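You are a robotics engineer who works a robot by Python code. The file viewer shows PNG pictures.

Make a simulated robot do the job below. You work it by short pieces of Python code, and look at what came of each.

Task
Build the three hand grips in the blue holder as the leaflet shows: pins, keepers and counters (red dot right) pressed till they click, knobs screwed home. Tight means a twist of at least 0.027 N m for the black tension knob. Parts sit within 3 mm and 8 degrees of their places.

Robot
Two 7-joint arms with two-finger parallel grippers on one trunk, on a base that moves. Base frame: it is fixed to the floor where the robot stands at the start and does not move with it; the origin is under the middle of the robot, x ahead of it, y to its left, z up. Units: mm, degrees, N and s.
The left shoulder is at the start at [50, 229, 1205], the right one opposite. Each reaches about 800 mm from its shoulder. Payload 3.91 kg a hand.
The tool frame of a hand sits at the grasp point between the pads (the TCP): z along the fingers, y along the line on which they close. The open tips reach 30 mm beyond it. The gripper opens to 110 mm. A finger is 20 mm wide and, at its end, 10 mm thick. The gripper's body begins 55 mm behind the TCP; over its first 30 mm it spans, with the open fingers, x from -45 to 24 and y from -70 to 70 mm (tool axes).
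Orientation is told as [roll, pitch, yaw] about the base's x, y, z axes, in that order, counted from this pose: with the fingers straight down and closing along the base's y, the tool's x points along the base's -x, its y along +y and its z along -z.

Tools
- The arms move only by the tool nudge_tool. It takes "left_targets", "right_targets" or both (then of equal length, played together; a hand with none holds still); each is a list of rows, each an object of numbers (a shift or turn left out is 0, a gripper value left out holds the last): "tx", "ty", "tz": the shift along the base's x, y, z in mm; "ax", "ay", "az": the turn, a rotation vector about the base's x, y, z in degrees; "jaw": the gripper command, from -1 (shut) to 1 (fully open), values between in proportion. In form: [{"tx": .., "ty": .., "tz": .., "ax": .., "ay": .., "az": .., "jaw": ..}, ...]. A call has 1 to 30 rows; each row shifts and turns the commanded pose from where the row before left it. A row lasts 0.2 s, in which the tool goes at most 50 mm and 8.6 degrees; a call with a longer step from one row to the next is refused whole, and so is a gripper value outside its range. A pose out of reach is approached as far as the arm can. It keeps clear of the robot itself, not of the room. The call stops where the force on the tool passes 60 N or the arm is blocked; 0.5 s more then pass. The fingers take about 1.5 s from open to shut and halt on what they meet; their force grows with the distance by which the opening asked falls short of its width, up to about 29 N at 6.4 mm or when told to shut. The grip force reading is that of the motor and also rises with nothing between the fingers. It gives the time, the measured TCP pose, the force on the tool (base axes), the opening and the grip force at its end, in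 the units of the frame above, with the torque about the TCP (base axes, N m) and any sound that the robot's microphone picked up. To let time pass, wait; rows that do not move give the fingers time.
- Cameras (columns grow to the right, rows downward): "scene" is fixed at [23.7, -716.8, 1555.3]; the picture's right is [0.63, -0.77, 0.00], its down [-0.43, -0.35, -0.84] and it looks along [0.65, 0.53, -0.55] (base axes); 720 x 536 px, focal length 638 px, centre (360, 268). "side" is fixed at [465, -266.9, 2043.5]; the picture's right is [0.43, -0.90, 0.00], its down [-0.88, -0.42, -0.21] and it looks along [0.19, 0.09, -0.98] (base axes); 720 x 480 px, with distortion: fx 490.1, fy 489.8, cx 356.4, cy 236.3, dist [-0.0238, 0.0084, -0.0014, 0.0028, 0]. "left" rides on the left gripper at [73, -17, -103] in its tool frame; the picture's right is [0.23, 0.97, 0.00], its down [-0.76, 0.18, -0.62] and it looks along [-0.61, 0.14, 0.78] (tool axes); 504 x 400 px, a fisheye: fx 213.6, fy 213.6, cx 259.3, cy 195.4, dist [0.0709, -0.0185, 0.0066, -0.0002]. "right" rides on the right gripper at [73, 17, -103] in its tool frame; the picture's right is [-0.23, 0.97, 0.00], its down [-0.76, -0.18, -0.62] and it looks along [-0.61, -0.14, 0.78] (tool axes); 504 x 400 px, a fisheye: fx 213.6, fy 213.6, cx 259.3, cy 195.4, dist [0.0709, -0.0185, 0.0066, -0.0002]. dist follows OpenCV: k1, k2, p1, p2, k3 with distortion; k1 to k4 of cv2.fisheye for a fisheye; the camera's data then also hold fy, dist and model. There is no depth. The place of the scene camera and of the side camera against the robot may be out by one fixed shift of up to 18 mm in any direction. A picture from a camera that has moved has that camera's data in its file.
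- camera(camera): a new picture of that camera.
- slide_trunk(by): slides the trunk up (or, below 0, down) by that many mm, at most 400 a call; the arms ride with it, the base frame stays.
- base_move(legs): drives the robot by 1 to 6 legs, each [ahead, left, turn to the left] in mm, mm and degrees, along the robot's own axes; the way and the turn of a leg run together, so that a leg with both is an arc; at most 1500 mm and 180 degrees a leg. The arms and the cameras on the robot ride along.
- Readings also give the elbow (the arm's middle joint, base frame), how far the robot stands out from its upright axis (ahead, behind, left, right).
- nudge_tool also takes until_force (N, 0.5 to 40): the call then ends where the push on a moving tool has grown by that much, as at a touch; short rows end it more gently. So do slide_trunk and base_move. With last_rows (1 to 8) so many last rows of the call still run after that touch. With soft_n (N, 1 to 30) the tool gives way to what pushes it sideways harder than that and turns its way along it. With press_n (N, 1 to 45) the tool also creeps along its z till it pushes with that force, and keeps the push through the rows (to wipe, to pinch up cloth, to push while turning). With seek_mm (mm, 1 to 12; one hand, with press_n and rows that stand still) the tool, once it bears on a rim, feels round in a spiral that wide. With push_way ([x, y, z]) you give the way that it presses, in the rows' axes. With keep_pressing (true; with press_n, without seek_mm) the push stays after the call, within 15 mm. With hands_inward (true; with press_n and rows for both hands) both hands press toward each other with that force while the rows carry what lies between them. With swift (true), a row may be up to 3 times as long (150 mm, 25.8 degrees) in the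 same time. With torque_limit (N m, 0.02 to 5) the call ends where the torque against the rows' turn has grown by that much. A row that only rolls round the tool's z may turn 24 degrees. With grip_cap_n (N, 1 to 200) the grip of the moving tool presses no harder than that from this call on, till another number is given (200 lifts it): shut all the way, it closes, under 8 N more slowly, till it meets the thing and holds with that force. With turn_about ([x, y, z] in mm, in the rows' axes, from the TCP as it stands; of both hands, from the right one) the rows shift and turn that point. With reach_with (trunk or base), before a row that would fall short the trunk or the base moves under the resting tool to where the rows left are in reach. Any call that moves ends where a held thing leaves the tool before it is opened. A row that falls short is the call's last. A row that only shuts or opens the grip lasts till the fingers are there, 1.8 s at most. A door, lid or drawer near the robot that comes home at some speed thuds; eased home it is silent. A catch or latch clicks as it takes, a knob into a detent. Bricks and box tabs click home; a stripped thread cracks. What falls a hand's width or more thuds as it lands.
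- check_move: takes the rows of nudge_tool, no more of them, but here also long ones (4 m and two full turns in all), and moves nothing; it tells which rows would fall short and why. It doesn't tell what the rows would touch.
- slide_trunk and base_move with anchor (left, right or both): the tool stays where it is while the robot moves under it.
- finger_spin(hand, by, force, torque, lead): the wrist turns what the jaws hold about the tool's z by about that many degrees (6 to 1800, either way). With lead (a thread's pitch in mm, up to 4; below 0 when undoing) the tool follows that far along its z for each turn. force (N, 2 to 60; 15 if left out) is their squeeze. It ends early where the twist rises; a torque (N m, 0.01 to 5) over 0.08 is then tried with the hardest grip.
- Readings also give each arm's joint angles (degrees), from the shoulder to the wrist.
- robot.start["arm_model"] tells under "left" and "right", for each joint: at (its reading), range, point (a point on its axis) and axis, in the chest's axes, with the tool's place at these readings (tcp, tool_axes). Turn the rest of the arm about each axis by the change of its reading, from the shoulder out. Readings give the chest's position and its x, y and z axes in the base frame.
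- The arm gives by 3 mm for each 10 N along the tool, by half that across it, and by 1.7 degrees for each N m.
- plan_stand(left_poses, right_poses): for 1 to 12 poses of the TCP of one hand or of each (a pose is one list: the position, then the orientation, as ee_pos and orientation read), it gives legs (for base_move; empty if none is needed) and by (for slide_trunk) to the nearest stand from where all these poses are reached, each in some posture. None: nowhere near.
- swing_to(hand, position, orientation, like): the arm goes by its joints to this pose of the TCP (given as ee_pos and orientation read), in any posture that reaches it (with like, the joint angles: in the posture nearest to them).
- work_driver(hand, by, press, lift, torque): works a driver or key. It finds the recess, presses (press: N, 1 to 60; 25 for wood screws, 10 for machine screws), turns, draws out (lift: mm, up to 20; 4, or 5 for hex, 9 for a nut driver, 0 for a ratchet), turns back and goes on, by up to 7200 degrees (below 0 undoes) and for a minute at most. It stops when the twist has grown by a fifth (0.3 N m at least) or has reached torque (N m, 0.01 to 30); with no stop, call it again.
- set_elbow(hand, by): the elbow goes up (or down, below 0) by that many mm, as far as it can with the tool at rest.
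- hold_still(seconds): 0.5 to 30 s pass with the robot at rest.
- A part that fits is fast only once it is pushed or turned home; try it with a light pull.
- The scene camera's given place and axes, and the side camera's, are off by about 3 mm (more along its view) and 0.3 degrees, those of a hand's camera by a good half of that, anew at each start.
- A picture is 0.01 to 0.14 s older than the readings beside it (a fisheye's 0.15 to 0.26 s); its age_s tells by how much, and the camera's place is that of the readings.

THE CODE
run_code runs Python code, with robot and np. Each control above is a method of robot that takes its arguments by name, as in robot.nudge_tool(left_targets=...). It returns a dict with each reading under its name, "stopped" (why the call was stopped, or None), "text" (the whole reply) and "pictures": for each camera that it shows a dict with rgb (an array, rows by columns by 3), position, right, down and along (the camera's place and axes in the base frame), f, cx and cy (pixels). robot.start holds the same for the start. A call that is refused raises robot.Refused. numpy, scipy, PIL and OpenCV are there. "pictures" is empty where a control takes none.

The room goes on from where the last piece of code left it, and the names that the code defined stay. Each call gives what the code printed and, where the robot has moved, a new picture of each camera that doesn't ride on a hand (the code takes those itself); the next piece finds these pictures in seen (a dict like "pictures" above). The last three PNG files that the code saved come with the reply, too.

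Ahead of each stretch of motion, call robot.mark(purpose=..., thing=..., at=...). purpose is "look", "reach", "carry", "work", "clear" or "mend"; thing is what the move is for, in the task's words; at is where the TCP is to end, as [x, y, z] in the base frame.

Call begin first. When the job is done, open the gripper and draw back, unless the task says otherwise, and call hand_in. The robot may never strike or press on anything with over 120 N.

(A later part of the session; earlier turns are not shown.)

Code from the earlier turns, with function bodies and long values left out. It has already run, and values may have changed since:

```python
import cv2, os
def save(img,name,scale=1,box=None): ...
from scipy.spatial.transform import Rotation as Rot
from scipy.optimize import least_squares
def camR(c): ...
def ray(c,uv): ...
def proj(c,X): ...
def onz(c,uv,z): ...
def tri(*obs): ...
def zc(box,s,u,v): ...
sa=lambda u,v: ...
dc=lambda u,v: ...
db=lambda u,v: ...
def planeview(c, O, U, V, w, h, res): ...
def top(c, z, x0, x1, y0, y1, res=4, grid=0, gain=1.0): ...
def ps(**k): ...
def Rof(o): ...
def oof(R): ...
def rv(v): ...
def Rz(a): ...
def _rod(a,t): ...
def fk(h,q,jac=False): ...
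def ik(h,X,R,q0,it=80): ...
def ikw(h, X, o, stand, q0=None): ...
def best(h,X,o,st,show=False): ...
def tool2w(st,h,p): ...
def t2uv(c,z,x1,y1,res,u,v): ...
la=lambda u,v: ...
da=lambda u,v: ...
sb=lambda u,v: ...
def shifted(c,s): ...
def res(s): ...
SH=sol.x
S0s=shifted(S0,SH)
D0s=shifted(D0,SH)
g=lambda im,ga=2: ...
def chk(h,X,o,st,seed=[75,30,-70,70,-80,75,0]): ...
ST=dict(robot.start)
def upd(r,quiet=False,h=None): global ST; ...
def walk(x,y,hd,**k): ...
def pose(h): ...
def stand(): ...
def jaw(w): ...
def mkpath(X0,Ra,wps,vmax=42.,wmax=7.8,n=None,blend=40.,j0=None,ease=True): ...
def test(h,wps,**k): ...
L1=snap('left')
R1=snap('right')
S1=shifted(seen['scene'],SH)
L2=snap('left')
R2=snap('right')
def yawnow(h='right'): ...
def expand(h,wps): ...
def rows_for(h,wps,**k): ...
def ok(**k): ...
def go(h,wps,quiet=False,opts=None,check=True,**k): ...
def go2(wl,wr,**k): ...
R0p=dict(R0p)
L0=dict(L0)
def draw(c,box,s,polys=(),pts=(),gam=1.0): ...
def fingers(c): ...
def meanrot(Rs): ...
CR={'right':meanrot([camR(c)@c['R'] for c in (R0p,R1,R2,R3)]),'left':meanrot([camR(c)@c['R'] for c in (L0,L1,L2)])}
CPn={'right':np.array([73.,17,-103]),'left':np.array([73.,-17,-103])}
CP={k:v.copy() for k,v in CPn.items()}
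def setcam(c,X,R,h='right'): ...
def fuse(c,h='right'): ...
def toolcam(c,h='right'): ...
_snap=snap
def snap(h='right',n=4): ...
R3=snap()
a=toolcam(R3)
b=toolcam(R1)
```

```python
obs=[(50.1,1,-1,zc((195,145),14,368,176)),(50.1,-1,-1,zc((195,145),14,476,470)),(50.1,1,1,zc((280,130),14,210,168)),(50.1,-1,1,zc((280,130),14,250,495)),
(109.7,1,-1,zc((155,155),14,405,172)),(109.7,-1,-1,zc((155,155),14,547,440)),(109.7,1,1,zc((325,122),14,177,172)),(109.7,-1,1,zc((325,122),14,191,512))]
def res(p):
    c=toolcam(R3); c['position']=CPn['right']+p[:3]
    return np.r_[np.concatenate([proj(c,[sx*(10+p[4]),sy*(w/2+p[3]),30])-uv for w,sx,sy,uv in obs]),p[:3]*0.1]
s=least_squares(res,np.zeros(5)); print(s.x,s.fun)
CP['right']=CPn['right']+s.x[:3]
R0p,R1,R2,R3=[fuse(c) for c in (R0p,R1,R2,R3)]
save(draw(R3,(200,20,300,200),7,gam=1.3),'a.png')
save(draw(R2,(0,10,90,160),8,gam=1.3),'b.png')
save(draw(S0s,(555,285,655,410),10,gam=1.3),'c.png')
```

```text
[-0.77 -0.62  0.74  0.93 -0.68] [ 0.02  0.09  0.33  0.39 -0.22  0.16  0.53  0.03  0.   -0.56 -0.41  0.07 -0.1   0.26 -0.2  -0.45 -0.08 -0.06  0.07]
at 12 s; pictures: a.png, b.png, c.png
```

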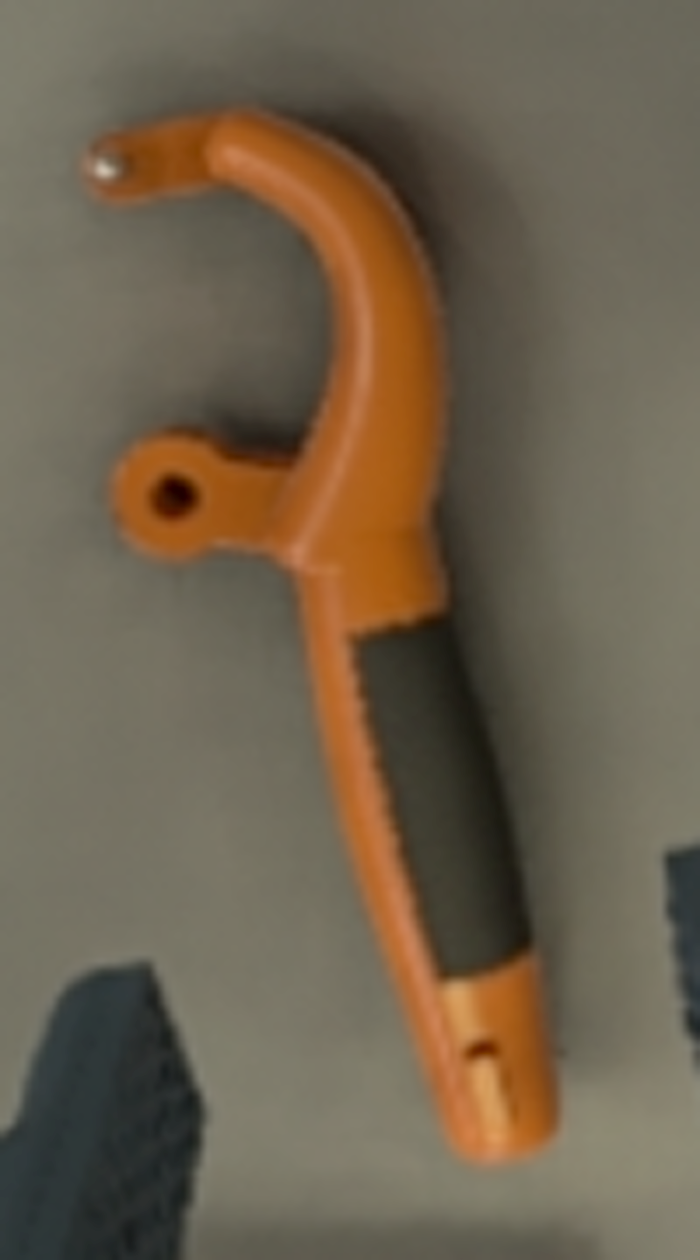

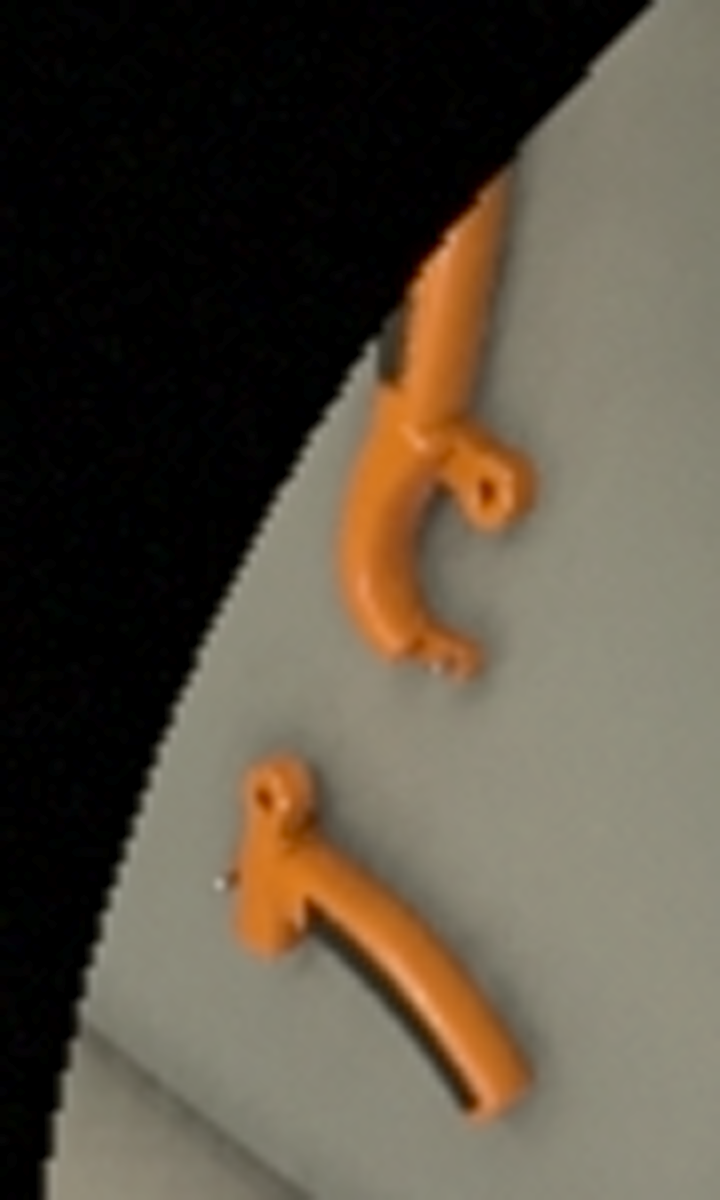

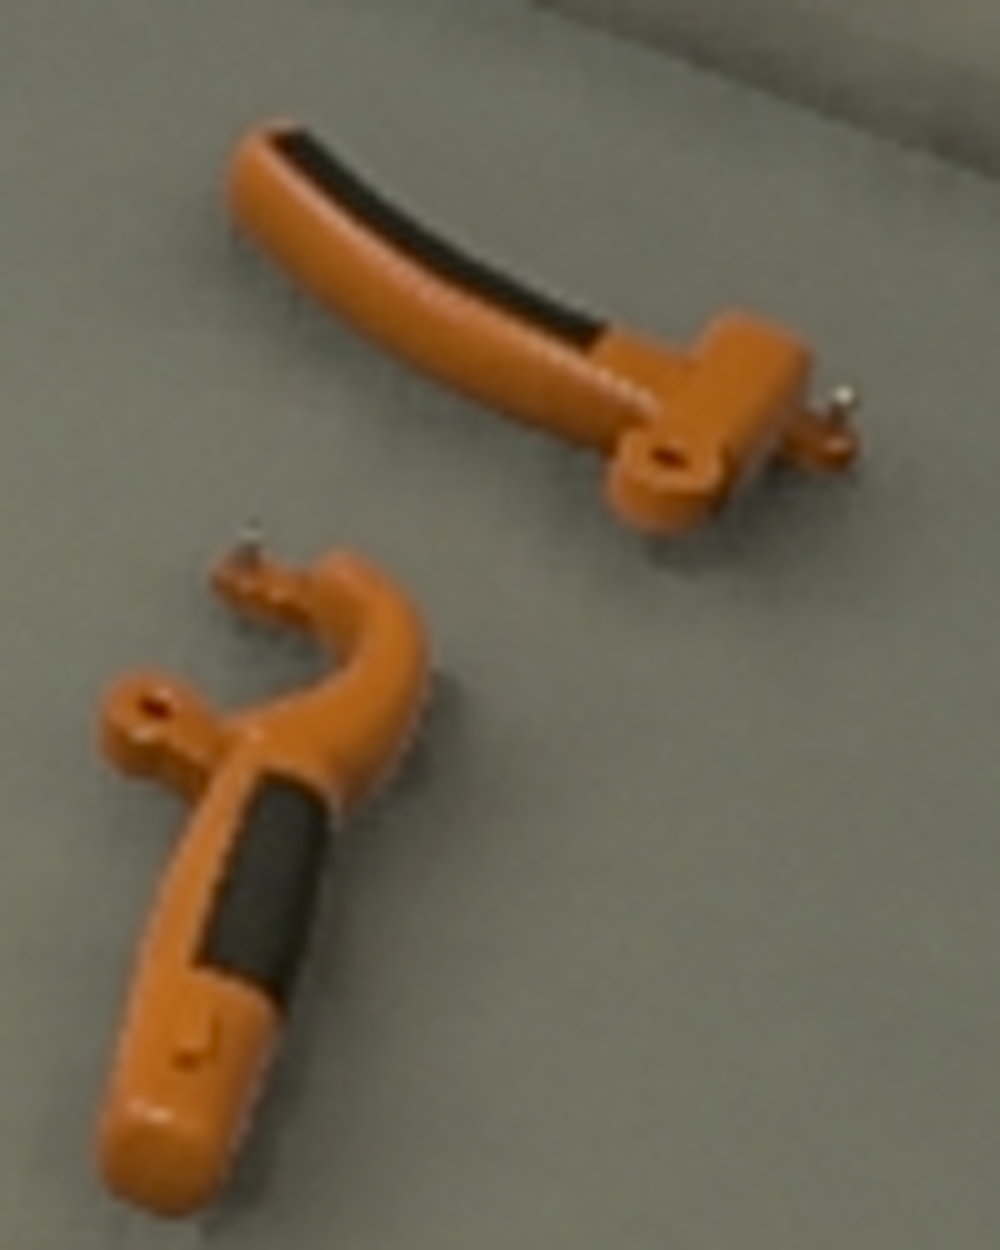

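```python
a=lambda u,v:(R3,zc((200,20),7,u,v)); b=lambda u,v:(R2,zc((0,10),8,u,v)); c=lambda u,v:(S0s,zc((555,285),10,u,v))
d=lambda u,v:(D0s,t2uv(D0s,860,1080,0,2.5,u,v))
print('eye',*tri(a(173,497),b(487,490),c(155,707),d(1207,509)))
print('eye',*tri(a(173,497),b(487,490)))
print('post',*tri(a(104,165),b(436,668),c(250,535)))
print('post',*tri(a(104,165),b(436,668)))
print('lug far',*tri(a(485,1060),c(202,1003)),'lug near',*tri(a(497,1135),c(190,1050)))
print('black corner',*tri(a(356,636),c(262,770)),*tri(a(442,978),c(195,963)))
print('S eye',*tri(b(264,795),c(668,457),d(1322,235)),'S post',*tri(b(222,884),c(843,398),d(1362,140)))
# table level from the board's and the holder's lower corners
print(tri((R3,(503-968/2.5,399-493/2.5)),(S0s,(370+392/6,335+88/6))))
print('board NL bottom',tri((R1,(503.5-920/2.5-.2,399.5-916/2.5-.2)),(S0s,sa(52,428))))
print('holder corner',tri((R2,(503.5-452/2.5-.2,399.5-977/2.5-.2)),(S0s,sb(779,982))),tri((R2,(503.5-640/2.5-.2,399.5-783/2.5-.2)),(S0s,sb(1190,575))))
```

```text
eye [ 877.69 -481.86  858.61] [0.8, 2.8, 1.8, 1.4]
eye [ 878.48 -481.01  861.14] [1.1, 1.1]
post [ 921.36 -477.69  865.55] [0.9, 2.3, 1.7]
post [ 921.32 -477.19  867.96] [1.1, 1.1]
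lug far [ 797.13 -521.45  873.2 ] [0.1, 0.1] lug near [ 784.72 -523.95  874.56] [0.6, 0.6]
black corner [ 859.62 -505.19  868.39] [0.1, 0.1] [ 809.02 -515.58  869.45] [0.2, 0.2]
S eye [ 983.49 -526.48  868.54] [2.9, 1.9, 1.2] S post [1023.04 -543.11  865.36] [3.0, 1.6, 1.5]
(array([ 744.73, -302.64,  857.85]), [1.7, 1.7])
board NL bottom (array([ 603.64, -295.72,  837.73]), [4.5, 4.5])
holder corner (array([ 562.74, -183.98,  854.09]), [1.6, 1.6]) (array([ 715.49, -184.64,  878.38]), [0.7, 0.7])
at 12 s; pictures: none, as the robot has not moved
```

```python
L1=fuse(L1,'left')
save(np.vstack([top(R1,891,560,730,-200,200,3.5,10,1.3),top(R2,891,560,730,-200,200,3.5,10,1.3)]),'a.png')
save(np.vstack([top(L1,891,560,730,0,400,3.5,10,1.3),top(S1,891,560,730,0,400,3.5,10,1.3)]),'b.png')
save(top(R3,859,760,940,-550,-460,7,10,1.3),'c.png')
```

```text
at 12 s; pictures: a.png, b.png, c.png
```

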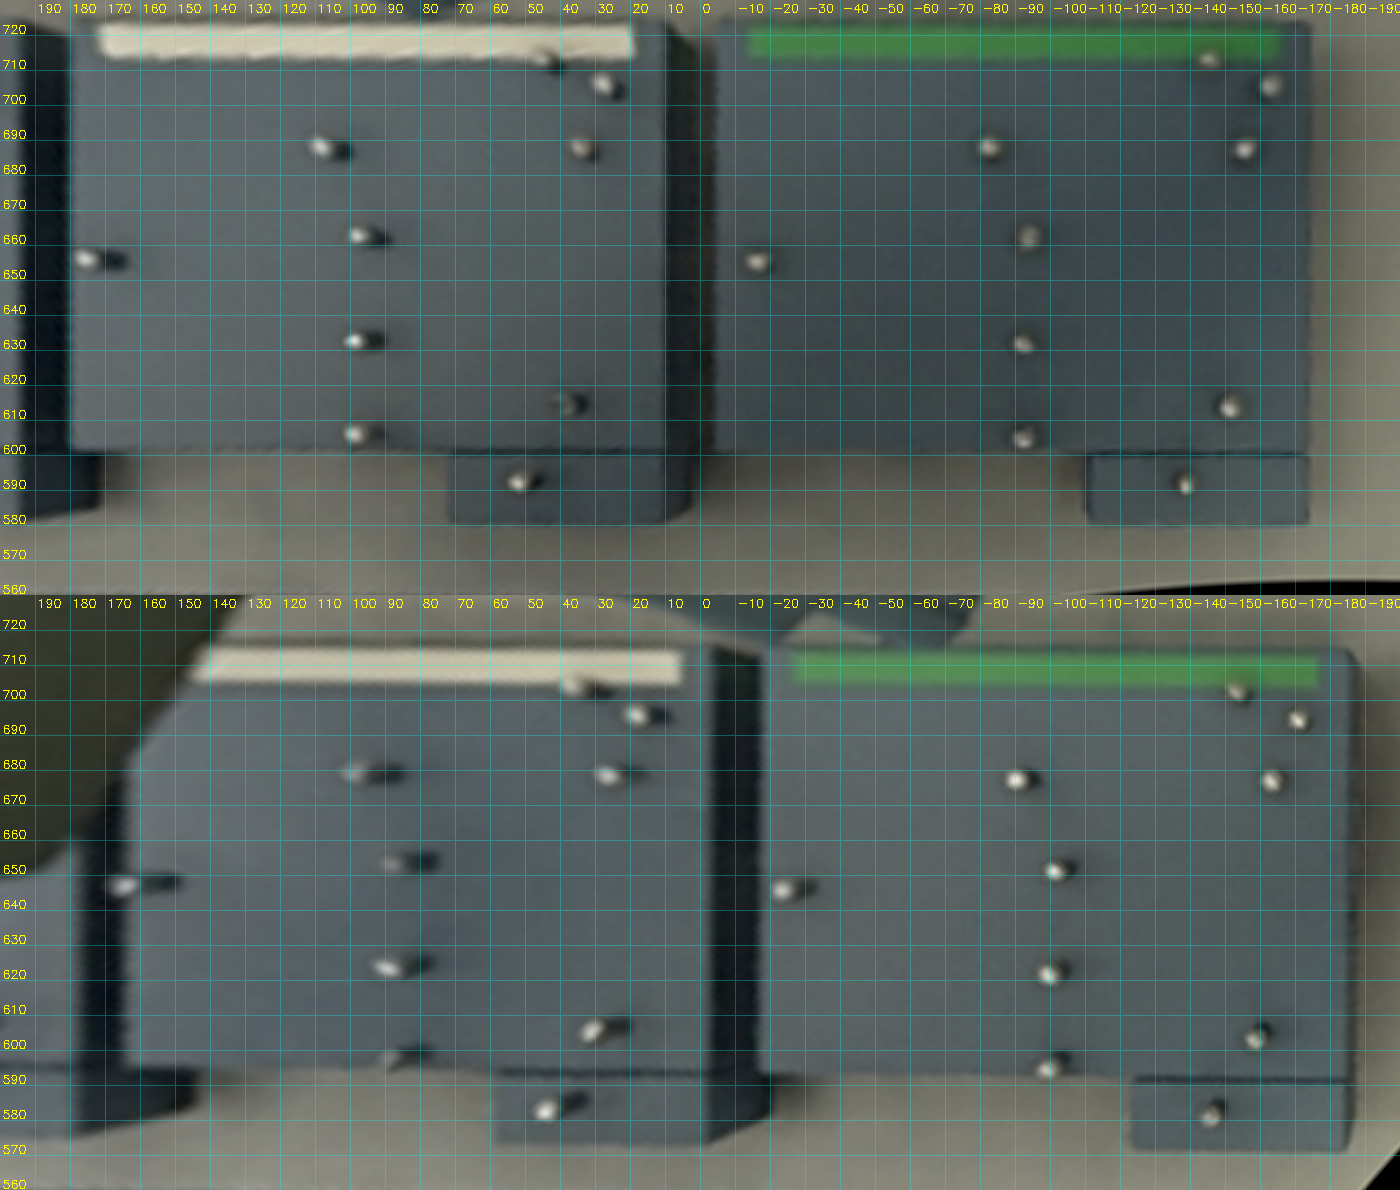

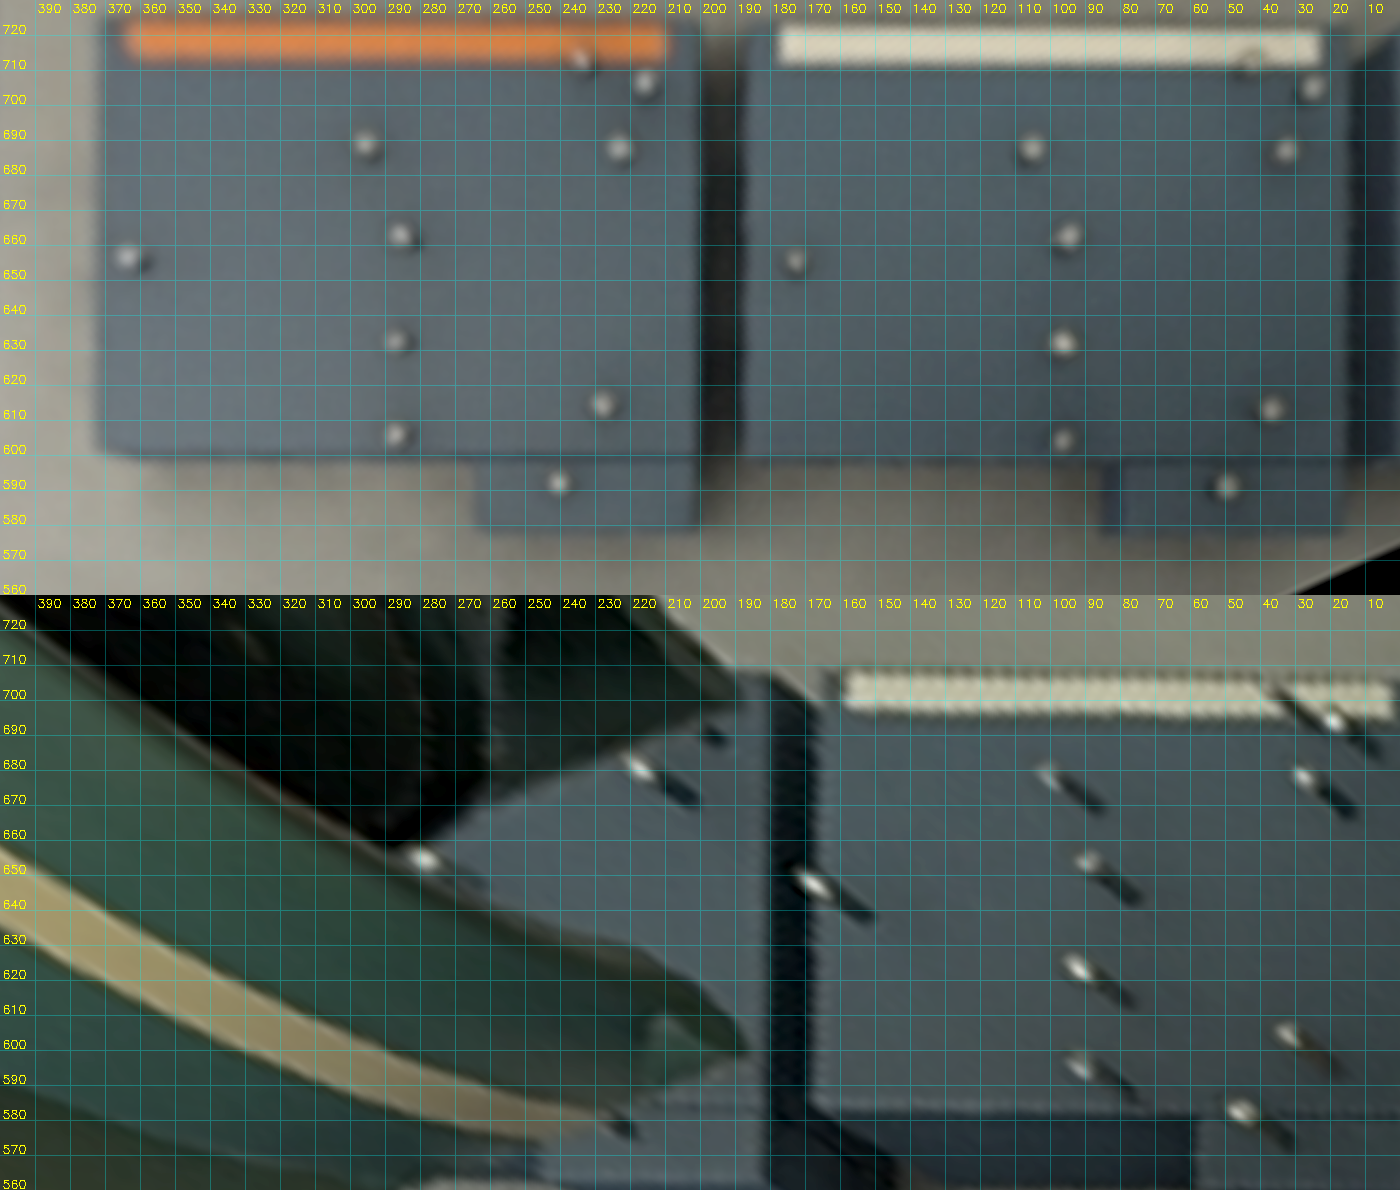

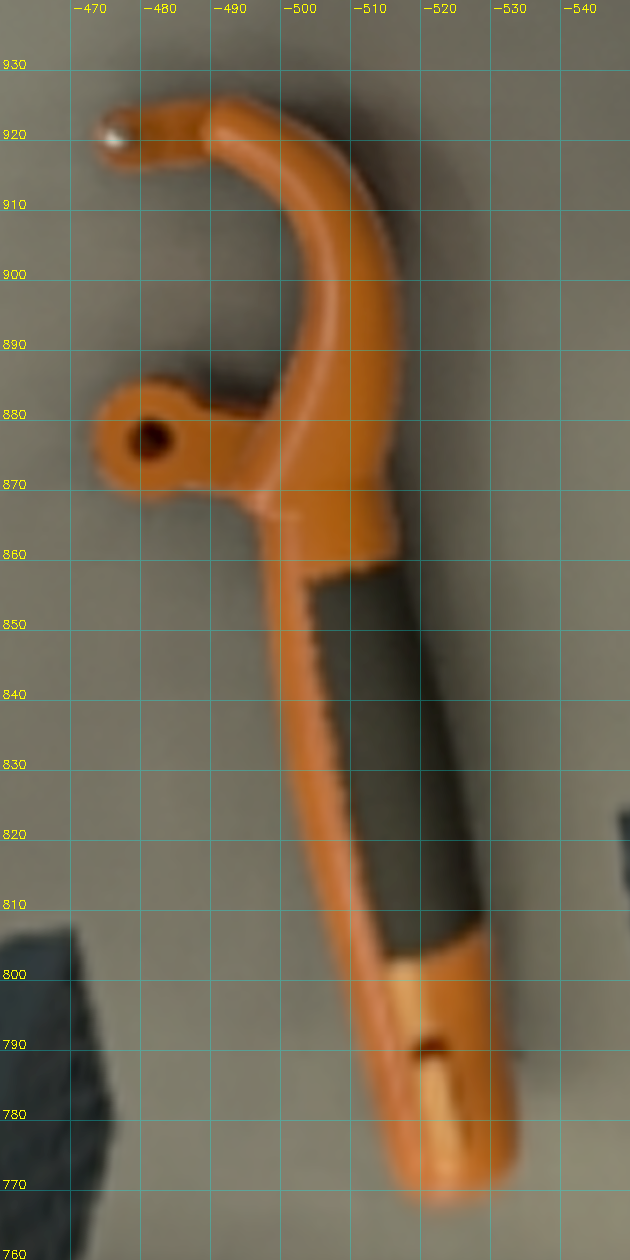

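```python
def settle(t=0.5,quiet=True): return upd(robot.hold_still(seconds=t),quiet=quiet,h='right')
settle(quiet=False)
R4=snap(); L3=snap('left')
print(R3['X'],R4['X'],R3['position'],R4['position'])
def flow(a,b,box):
    x0,y0,x1,y1=box
    A=cv2.cvtColor(a['rgb'],cv2.COLOR_RGB2GRAY)[y0:y1,x0:x1].astype(np.float32);B=cv2.cvtColor(b['rgb'],cv2.COLOR_RGB2GRAY)[y0:y1,x0:x1].astype(np.float32)
    return cv2.findTransformECC(A,B,np.eye(2,3,dtype=np.float32),cv2.MOTION_TRANSLATION)[1][:,2]
print(flow(R3,R4,(205,25,280,140)))
save(top(R4,859,760,940,-550,-460,7,10,1.3),'c.png')
save(L3['rgb'][::-1,::-1],'a.png',2)
```

```text
time_s: 12.6 | right_ee_pos: [840.9, -512.6, 958.2] | right_orientation: [-0.3, 0.1, -168.1] | right_wrist_force: [-0.7, 0.2, -0.1] | right_mean force: [0.01, 0.09, -0.09] | right_moment: [0.02, -0.02, 0.03] | right_grip_width: 50.1 | right_grip_force: 0.0 | right_joint angles: [-29.4, 87.2, 21.5, 51.2, -86.6, 82.4, -30.7] | right_elbow: [565.9, -399.2, 1186.4] | robot x, y, heading: [307.7, 78.7, 21.6] | chest position: [308.7, 79.7, 1203.4]
[ 840.32 -513.43  958.46] [ 840.94 -513.26  958.35] [ 914.39 -515.21 1060.7 ] [ 914.97 -514.88 1060.62]
[-0.14 -0.11]
at 13 s; pictures: scene, side, c.png, a.png
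```

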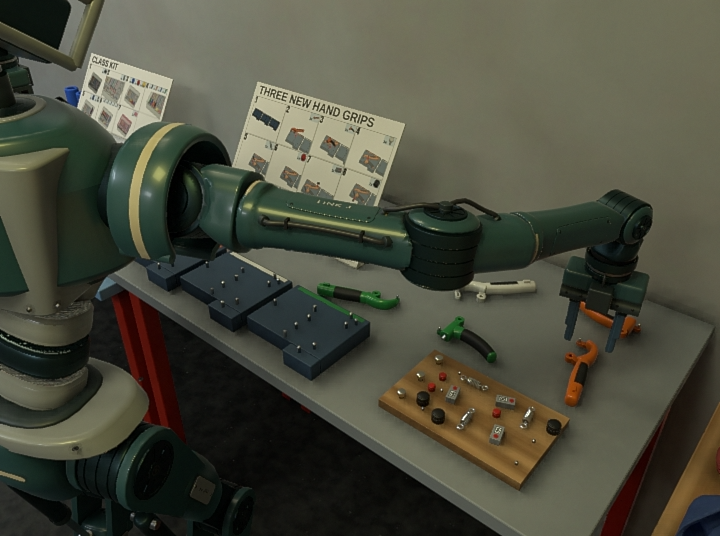

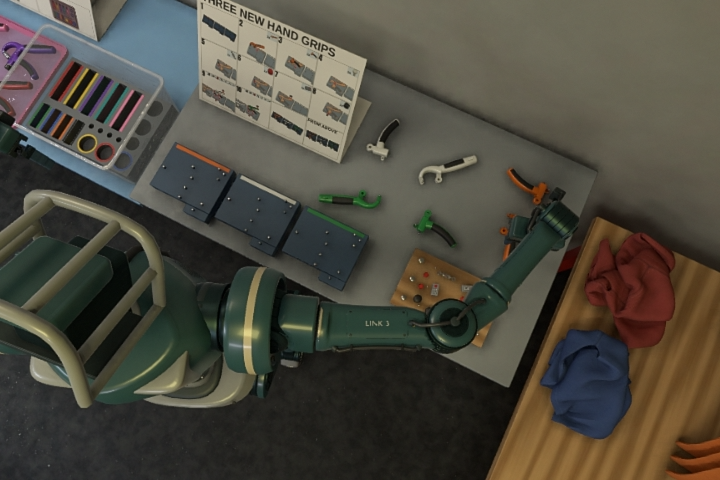

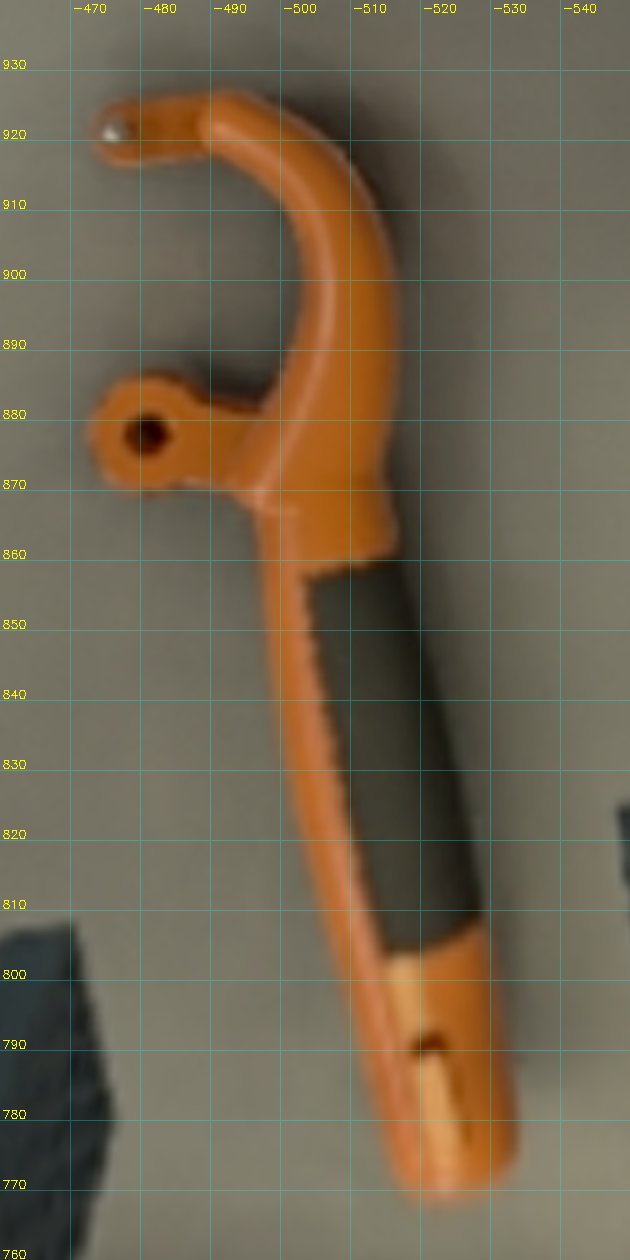

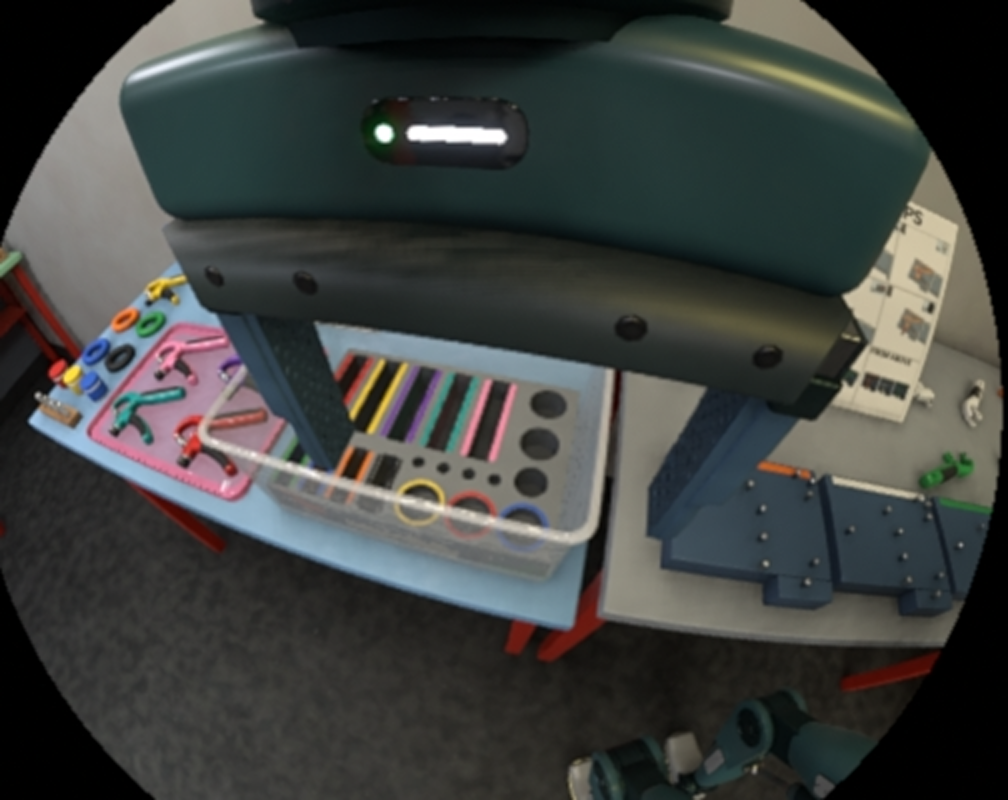

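```python
def grip(w=0,h='right',quiet=False,**k):
    return upd(robot.nudge_tool(**{h+'_targets':[{'jaw':jaw(w)}]},**k),quiet=quiet,h=h)
robot.mark(purpose='reach',thing='orange long handle',at=[832.7,-512.9,884])
r=go('right',[([832.7,-512.9,884],[0,0,-168],38)],vmax=25)
R5=snap()
save(top(R5,859,760,940,-550,-460,7,10,1.3),'a.png')
save(draw(R5,(170,0,340,220),6,gam=1.3),'b.png')
```

```text
time_s: 13.9 | right_ee_pos: [828.8, -513.0, 884.1] | right_orientation: [0.4, -0.1, -168.1] | right_wrist_force: [0.1, -0.4, -0.3] | right_moment: [-0.06, 0.05, 0.0] | right_grip_width: 38.5 | right_grip_force: 0.2 | right_joint angles: [-53.6, 97.8, 7.0, 49.5, -52.2, 59.8, -37.2] | right_elbow: [598.6, -383.5, 1214.9] | right joints allow a turn about the tool's z of: [230.0, -130.0] | robot x, y, heading: [307.7, 78.7, 21.6] | chest position: [309.6, 79.6, 1204.3]
at 14 s; pictures: scene, side, a.png, b.png
```

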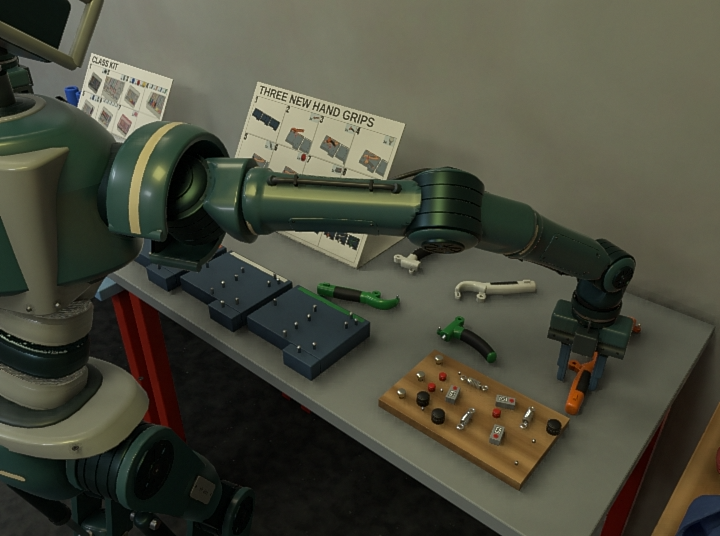

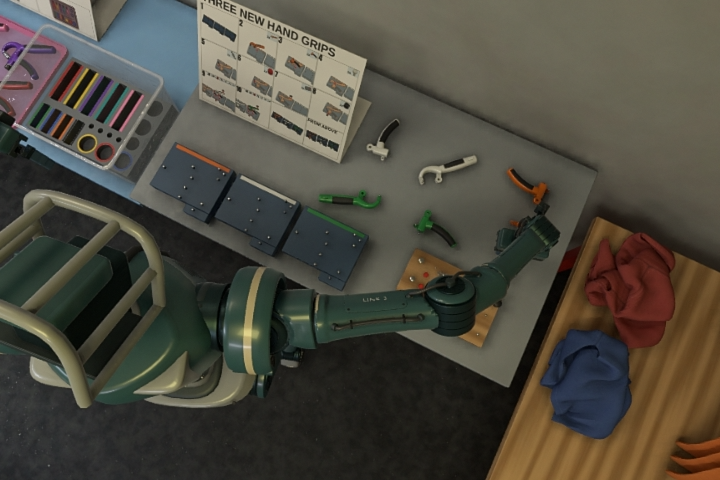

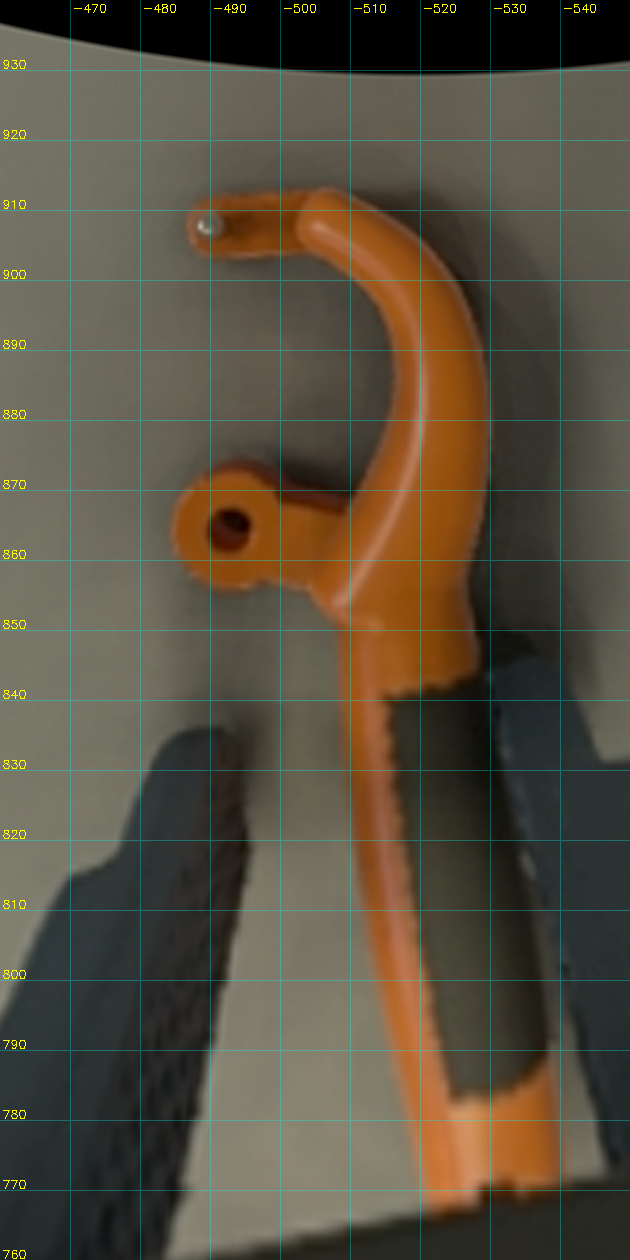

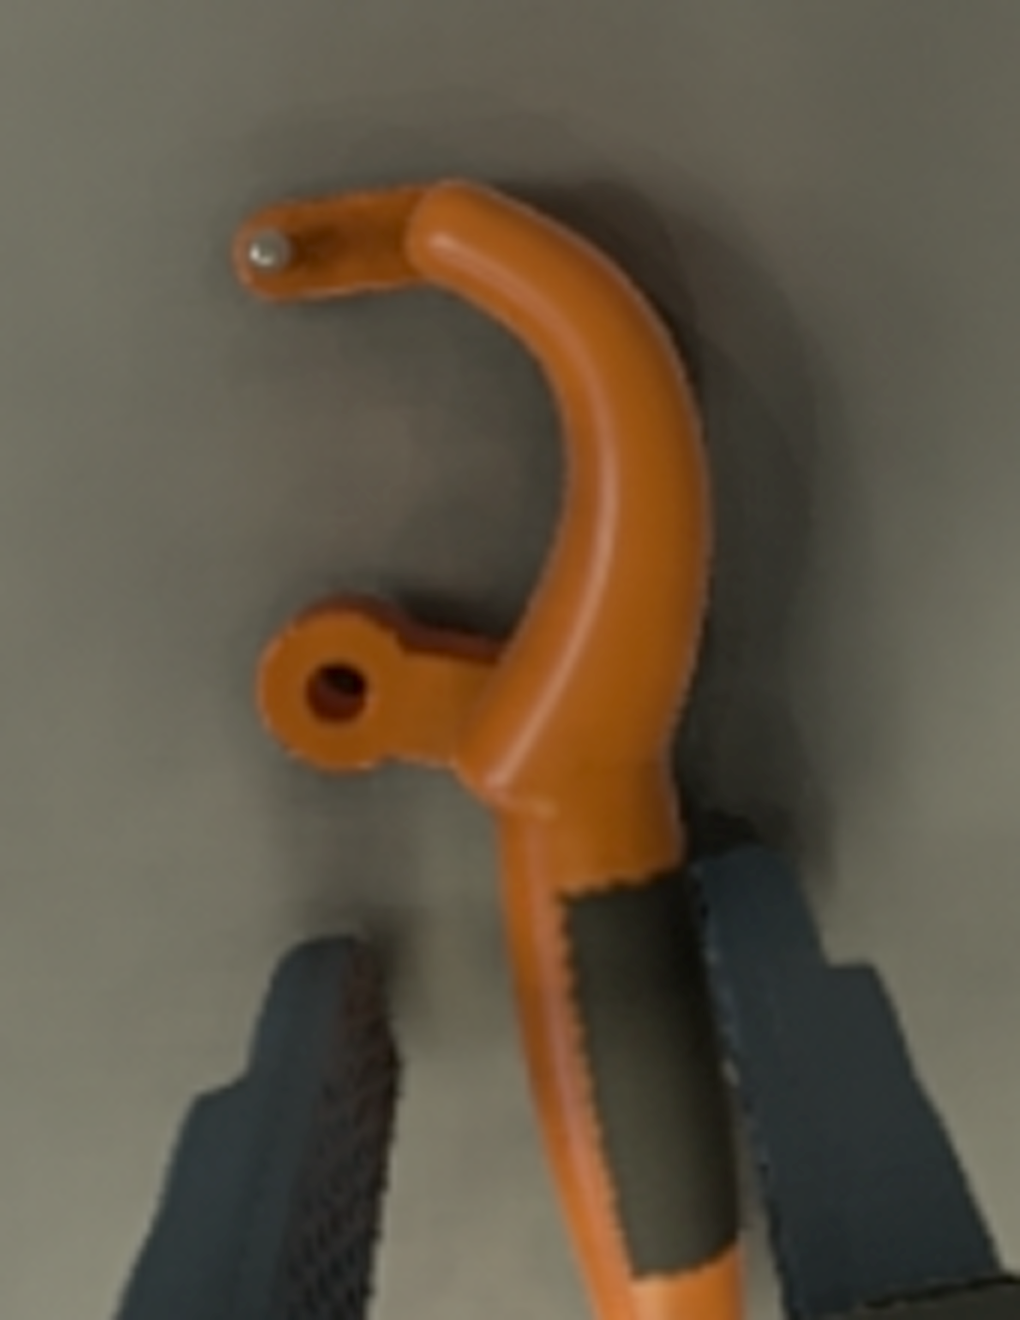

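```python
settle(quiet=False)
R5=snap(); S2=snap('scene')
save(top(R5,859,760,940,-550,-460,7,10,1.3),'a.png')
save(np.hstack([draw(S0s,(535,325,625,425),7,gam=1.3),draw(S2,(535,325,625,425),7,gam=1.3)]),'b.png')
```

```text
time_s: 14.4 | right_ee_pos: [828.9, -512.8, 884.3] | right_orientation: [0.4, -0.1, -168.1] | right_wrist_force: [-0.3, -1.5, -0.3] | right_mean force: [0.15, -1.12, -0.08] | right_moment: [-0.04, 0.04, -0.01] | right_grip_width: 38.1 | right_grip_force: 0.1 | right_joint angles: [-53.5, 97.7, 6.9, 49.6, -52.3, 59.9, -37.1] | right_elbow: [598.6, -383.5, 1214.9] | robot x, y, heading: [307.7, 78.7, 21.6] | chest position: [309.7, 79.7, 1204.4]
at 14 s; pictures: scene, side, a.png, b.png
```

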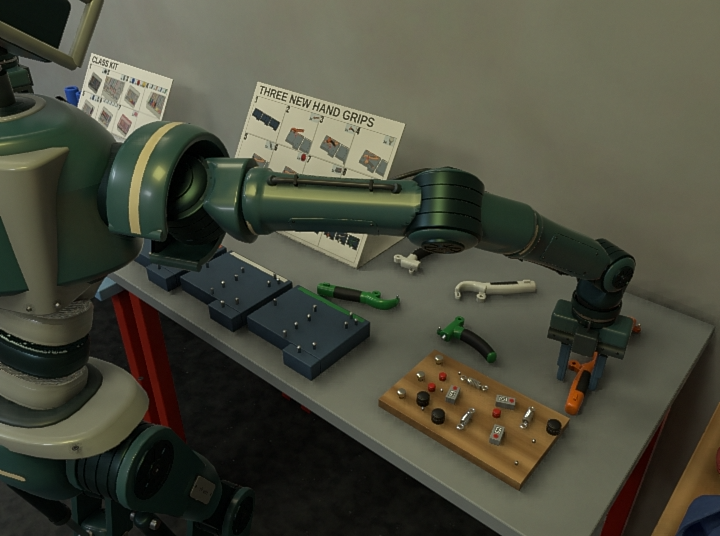

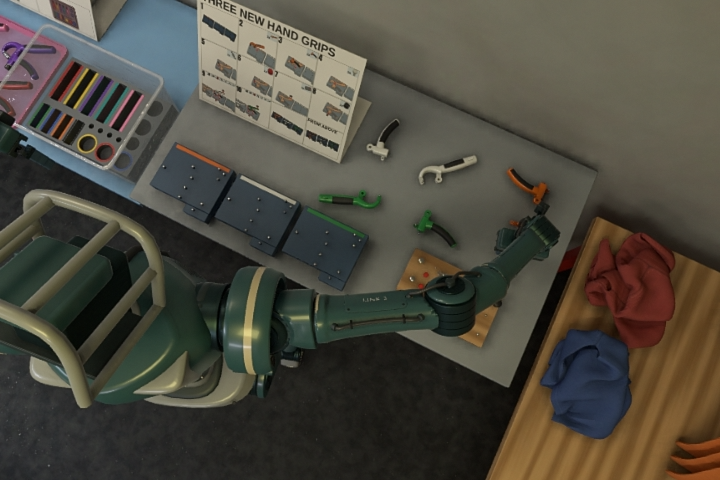

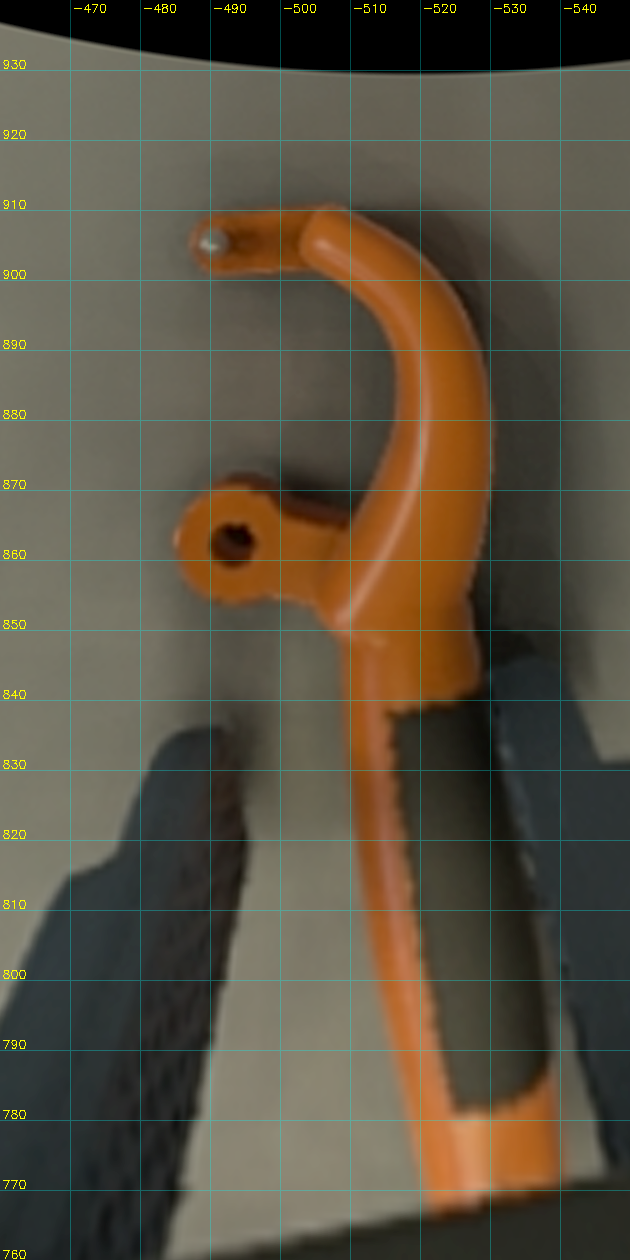

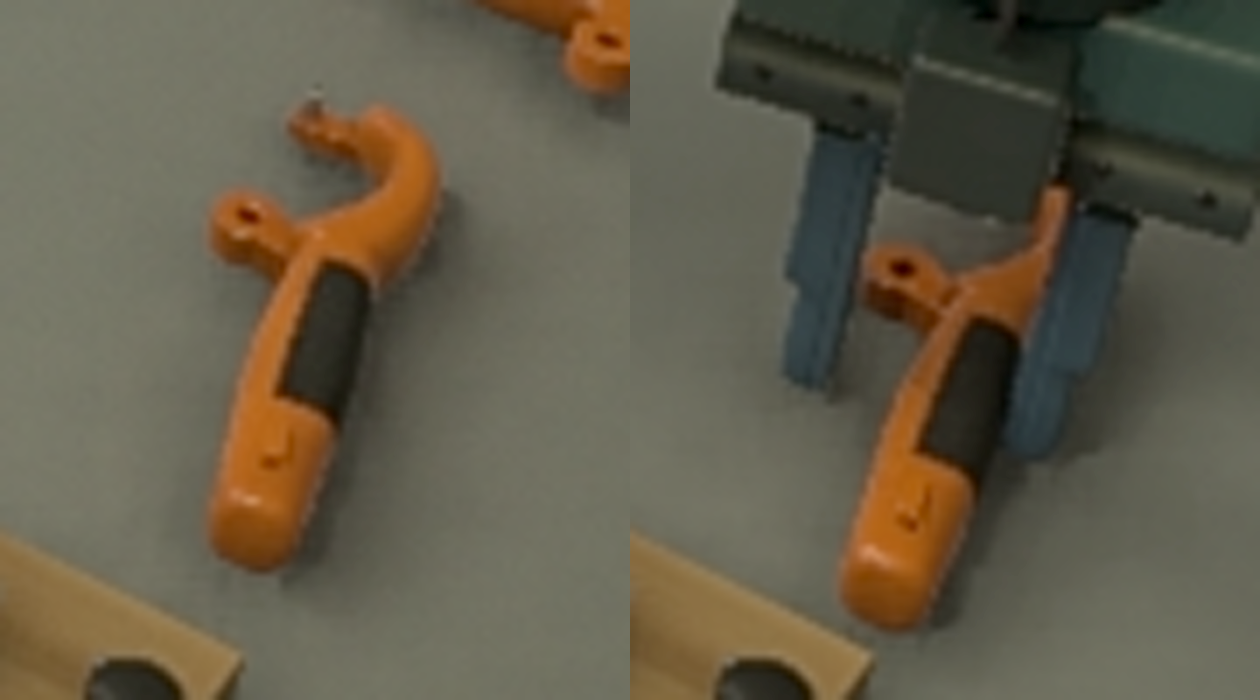

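```python
print(R5['X'],oof(R5['R']))
robot.mark(purpose='mend',thing='orange long handle',at=[816,-523.6,884])
r=go('right',[([816.5,-523.3,884],[0,0,-169])],vmax=4)
settle(); R6=snap(); print(R6['X'],oof(R6['R']))
save(top(R6,859,760,940,-550,-460,7,10,1.3),'a.png')
```

```text
[ 829.03 -512.55  884.69] [   0.29   -0.12 -168.07]
time_s: 15.8 | right_ee_pos: [820.2, -523.7, 884.1] | right_orientation: [-0.4, -0.3, -169.0] | right_wrist_force: [-0.4, -0.6, -0.2] | right_moment: [0.03, -0.01, -0.01] | right_grip_width: 38.2 | right_grip_force: 0.0 | right_joint angles: [-52.2, 96.1, 6.3, 48.1, -52.5, 61.0, -38.4] | right_elbow: [590.0, -389.5, 1210.2] | right joints allow a turn about the tool's z of: [230.0, -130.0] | robot x, y, heading: [307.7, 78.7, 21.6] | chest position: [309.6, 79.7, 1204.4]
[ 819.13 -523.35  884.73] [  -0.35   -0.35 -169.03]
at 16 s; pictures: scene, side, a.png
```

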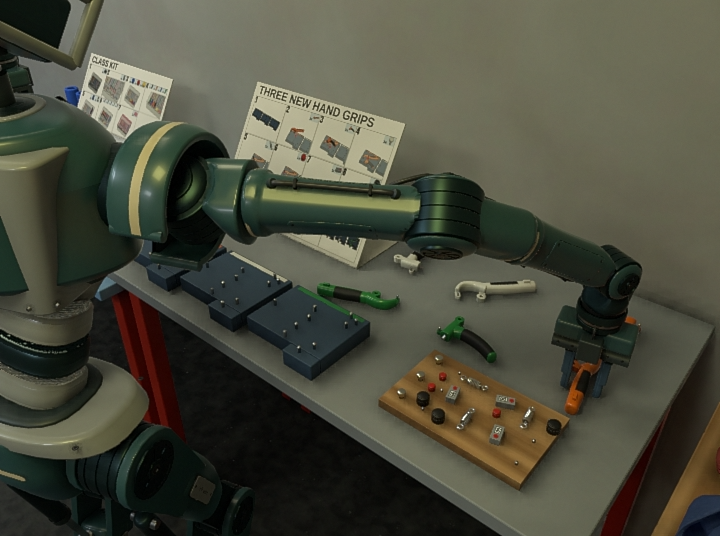

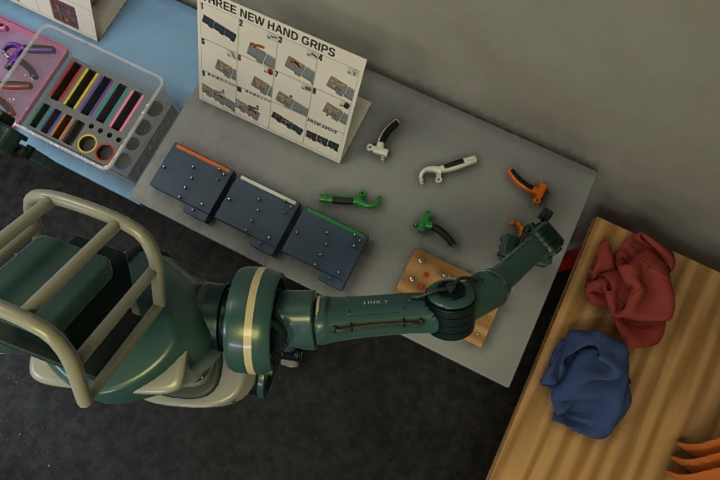

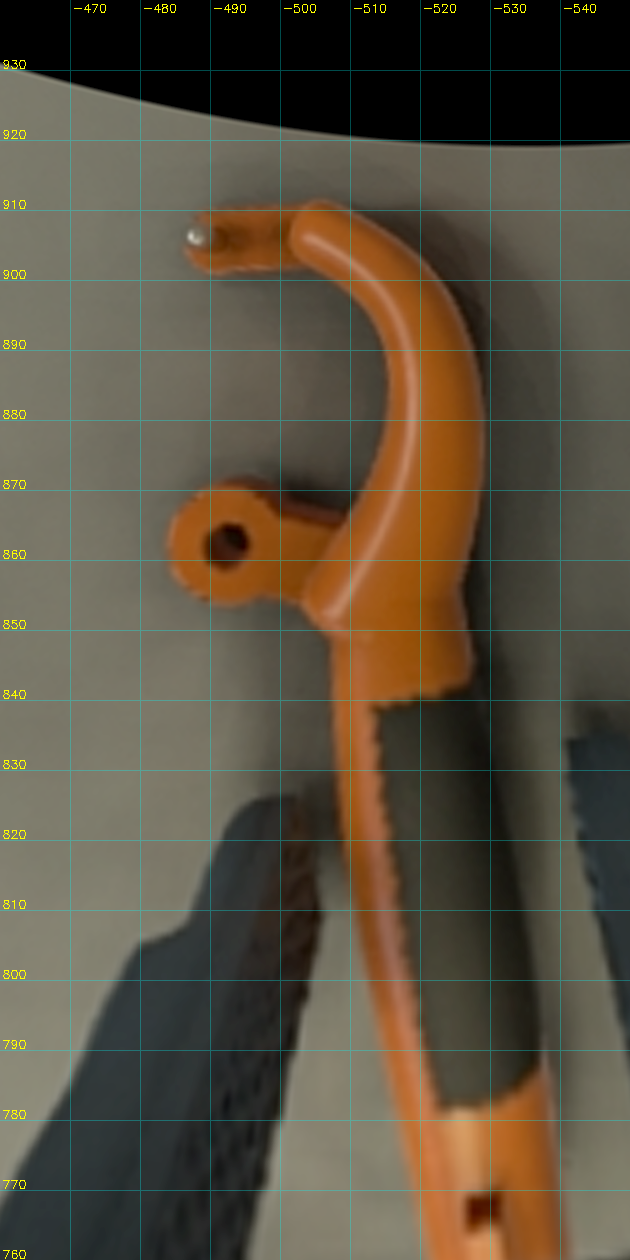

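```python
robot.mark(purpose='reach',thing='orange long handle',at=[817,-523,884])
r=upd(robot.nudge_tool(right_targets=[{'tx':-2.5,'ty':0.2,'jaw':jaw(30)},{'jaw':-1}]),h='right')
settle(quiet=False); R7=snap(); print(R7['X'],oof(R7['R']))
save(top(R7,859,760,940,-550,-460,7,10,1.3),'a.png')
```

```text
time_s: 17.0 | right_ee_pos: [815.9, -524.2, 884.6] | right_orientation: [-0.3, 0.0, -169.1] | right_wrist_force: [-0.4, -0.5, 0.9] | right_moment: [-0.02, -0.04, 0.01] | right_grip_width: 22.9 | right_grip_force: 29.1 | right_joint angles: [-47.2, 94.6, 4.3, 48.9, -55.9, 61.7, -37.3] | right_elbow: [583.0, -392.0, 1210.9] | right joints allow a turn about the tool's z of: [230.0, -130.0] | robot x, y, heading: [307.7, 78.7, 21.6] | chest position: [309.7, 79.9, 1204.4]
time_s: 17.5 | right_ee_pos: [816.1, -523.9, 884.5] | right_orientation: [-0.4, 0.0, -169.1] | right_wrist_force: [-0.3, -0.9, -0.3] | right_mean force: [-0.2, -0.12, 0.41] | right_moment: [0.0, -0.04, 0.03] | right_grip_width: 22.8 | right_grip_force: 29.2 | right_joint angles: [-47.2, 94.6, 4.4, 48.9, -55.9, 61.7, -37.4] | right_elbow: [583.0, -392.0, 1210.9] | robot x, y, heading: [307.7, 78.7, 21.6] | chest position: [309.6, 79.8, 1204.4]
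[ 816.89 -523.79  884.76] [  -0.37    0.   -169.08]
at 18 s; pictures: scene, side, a.png
```

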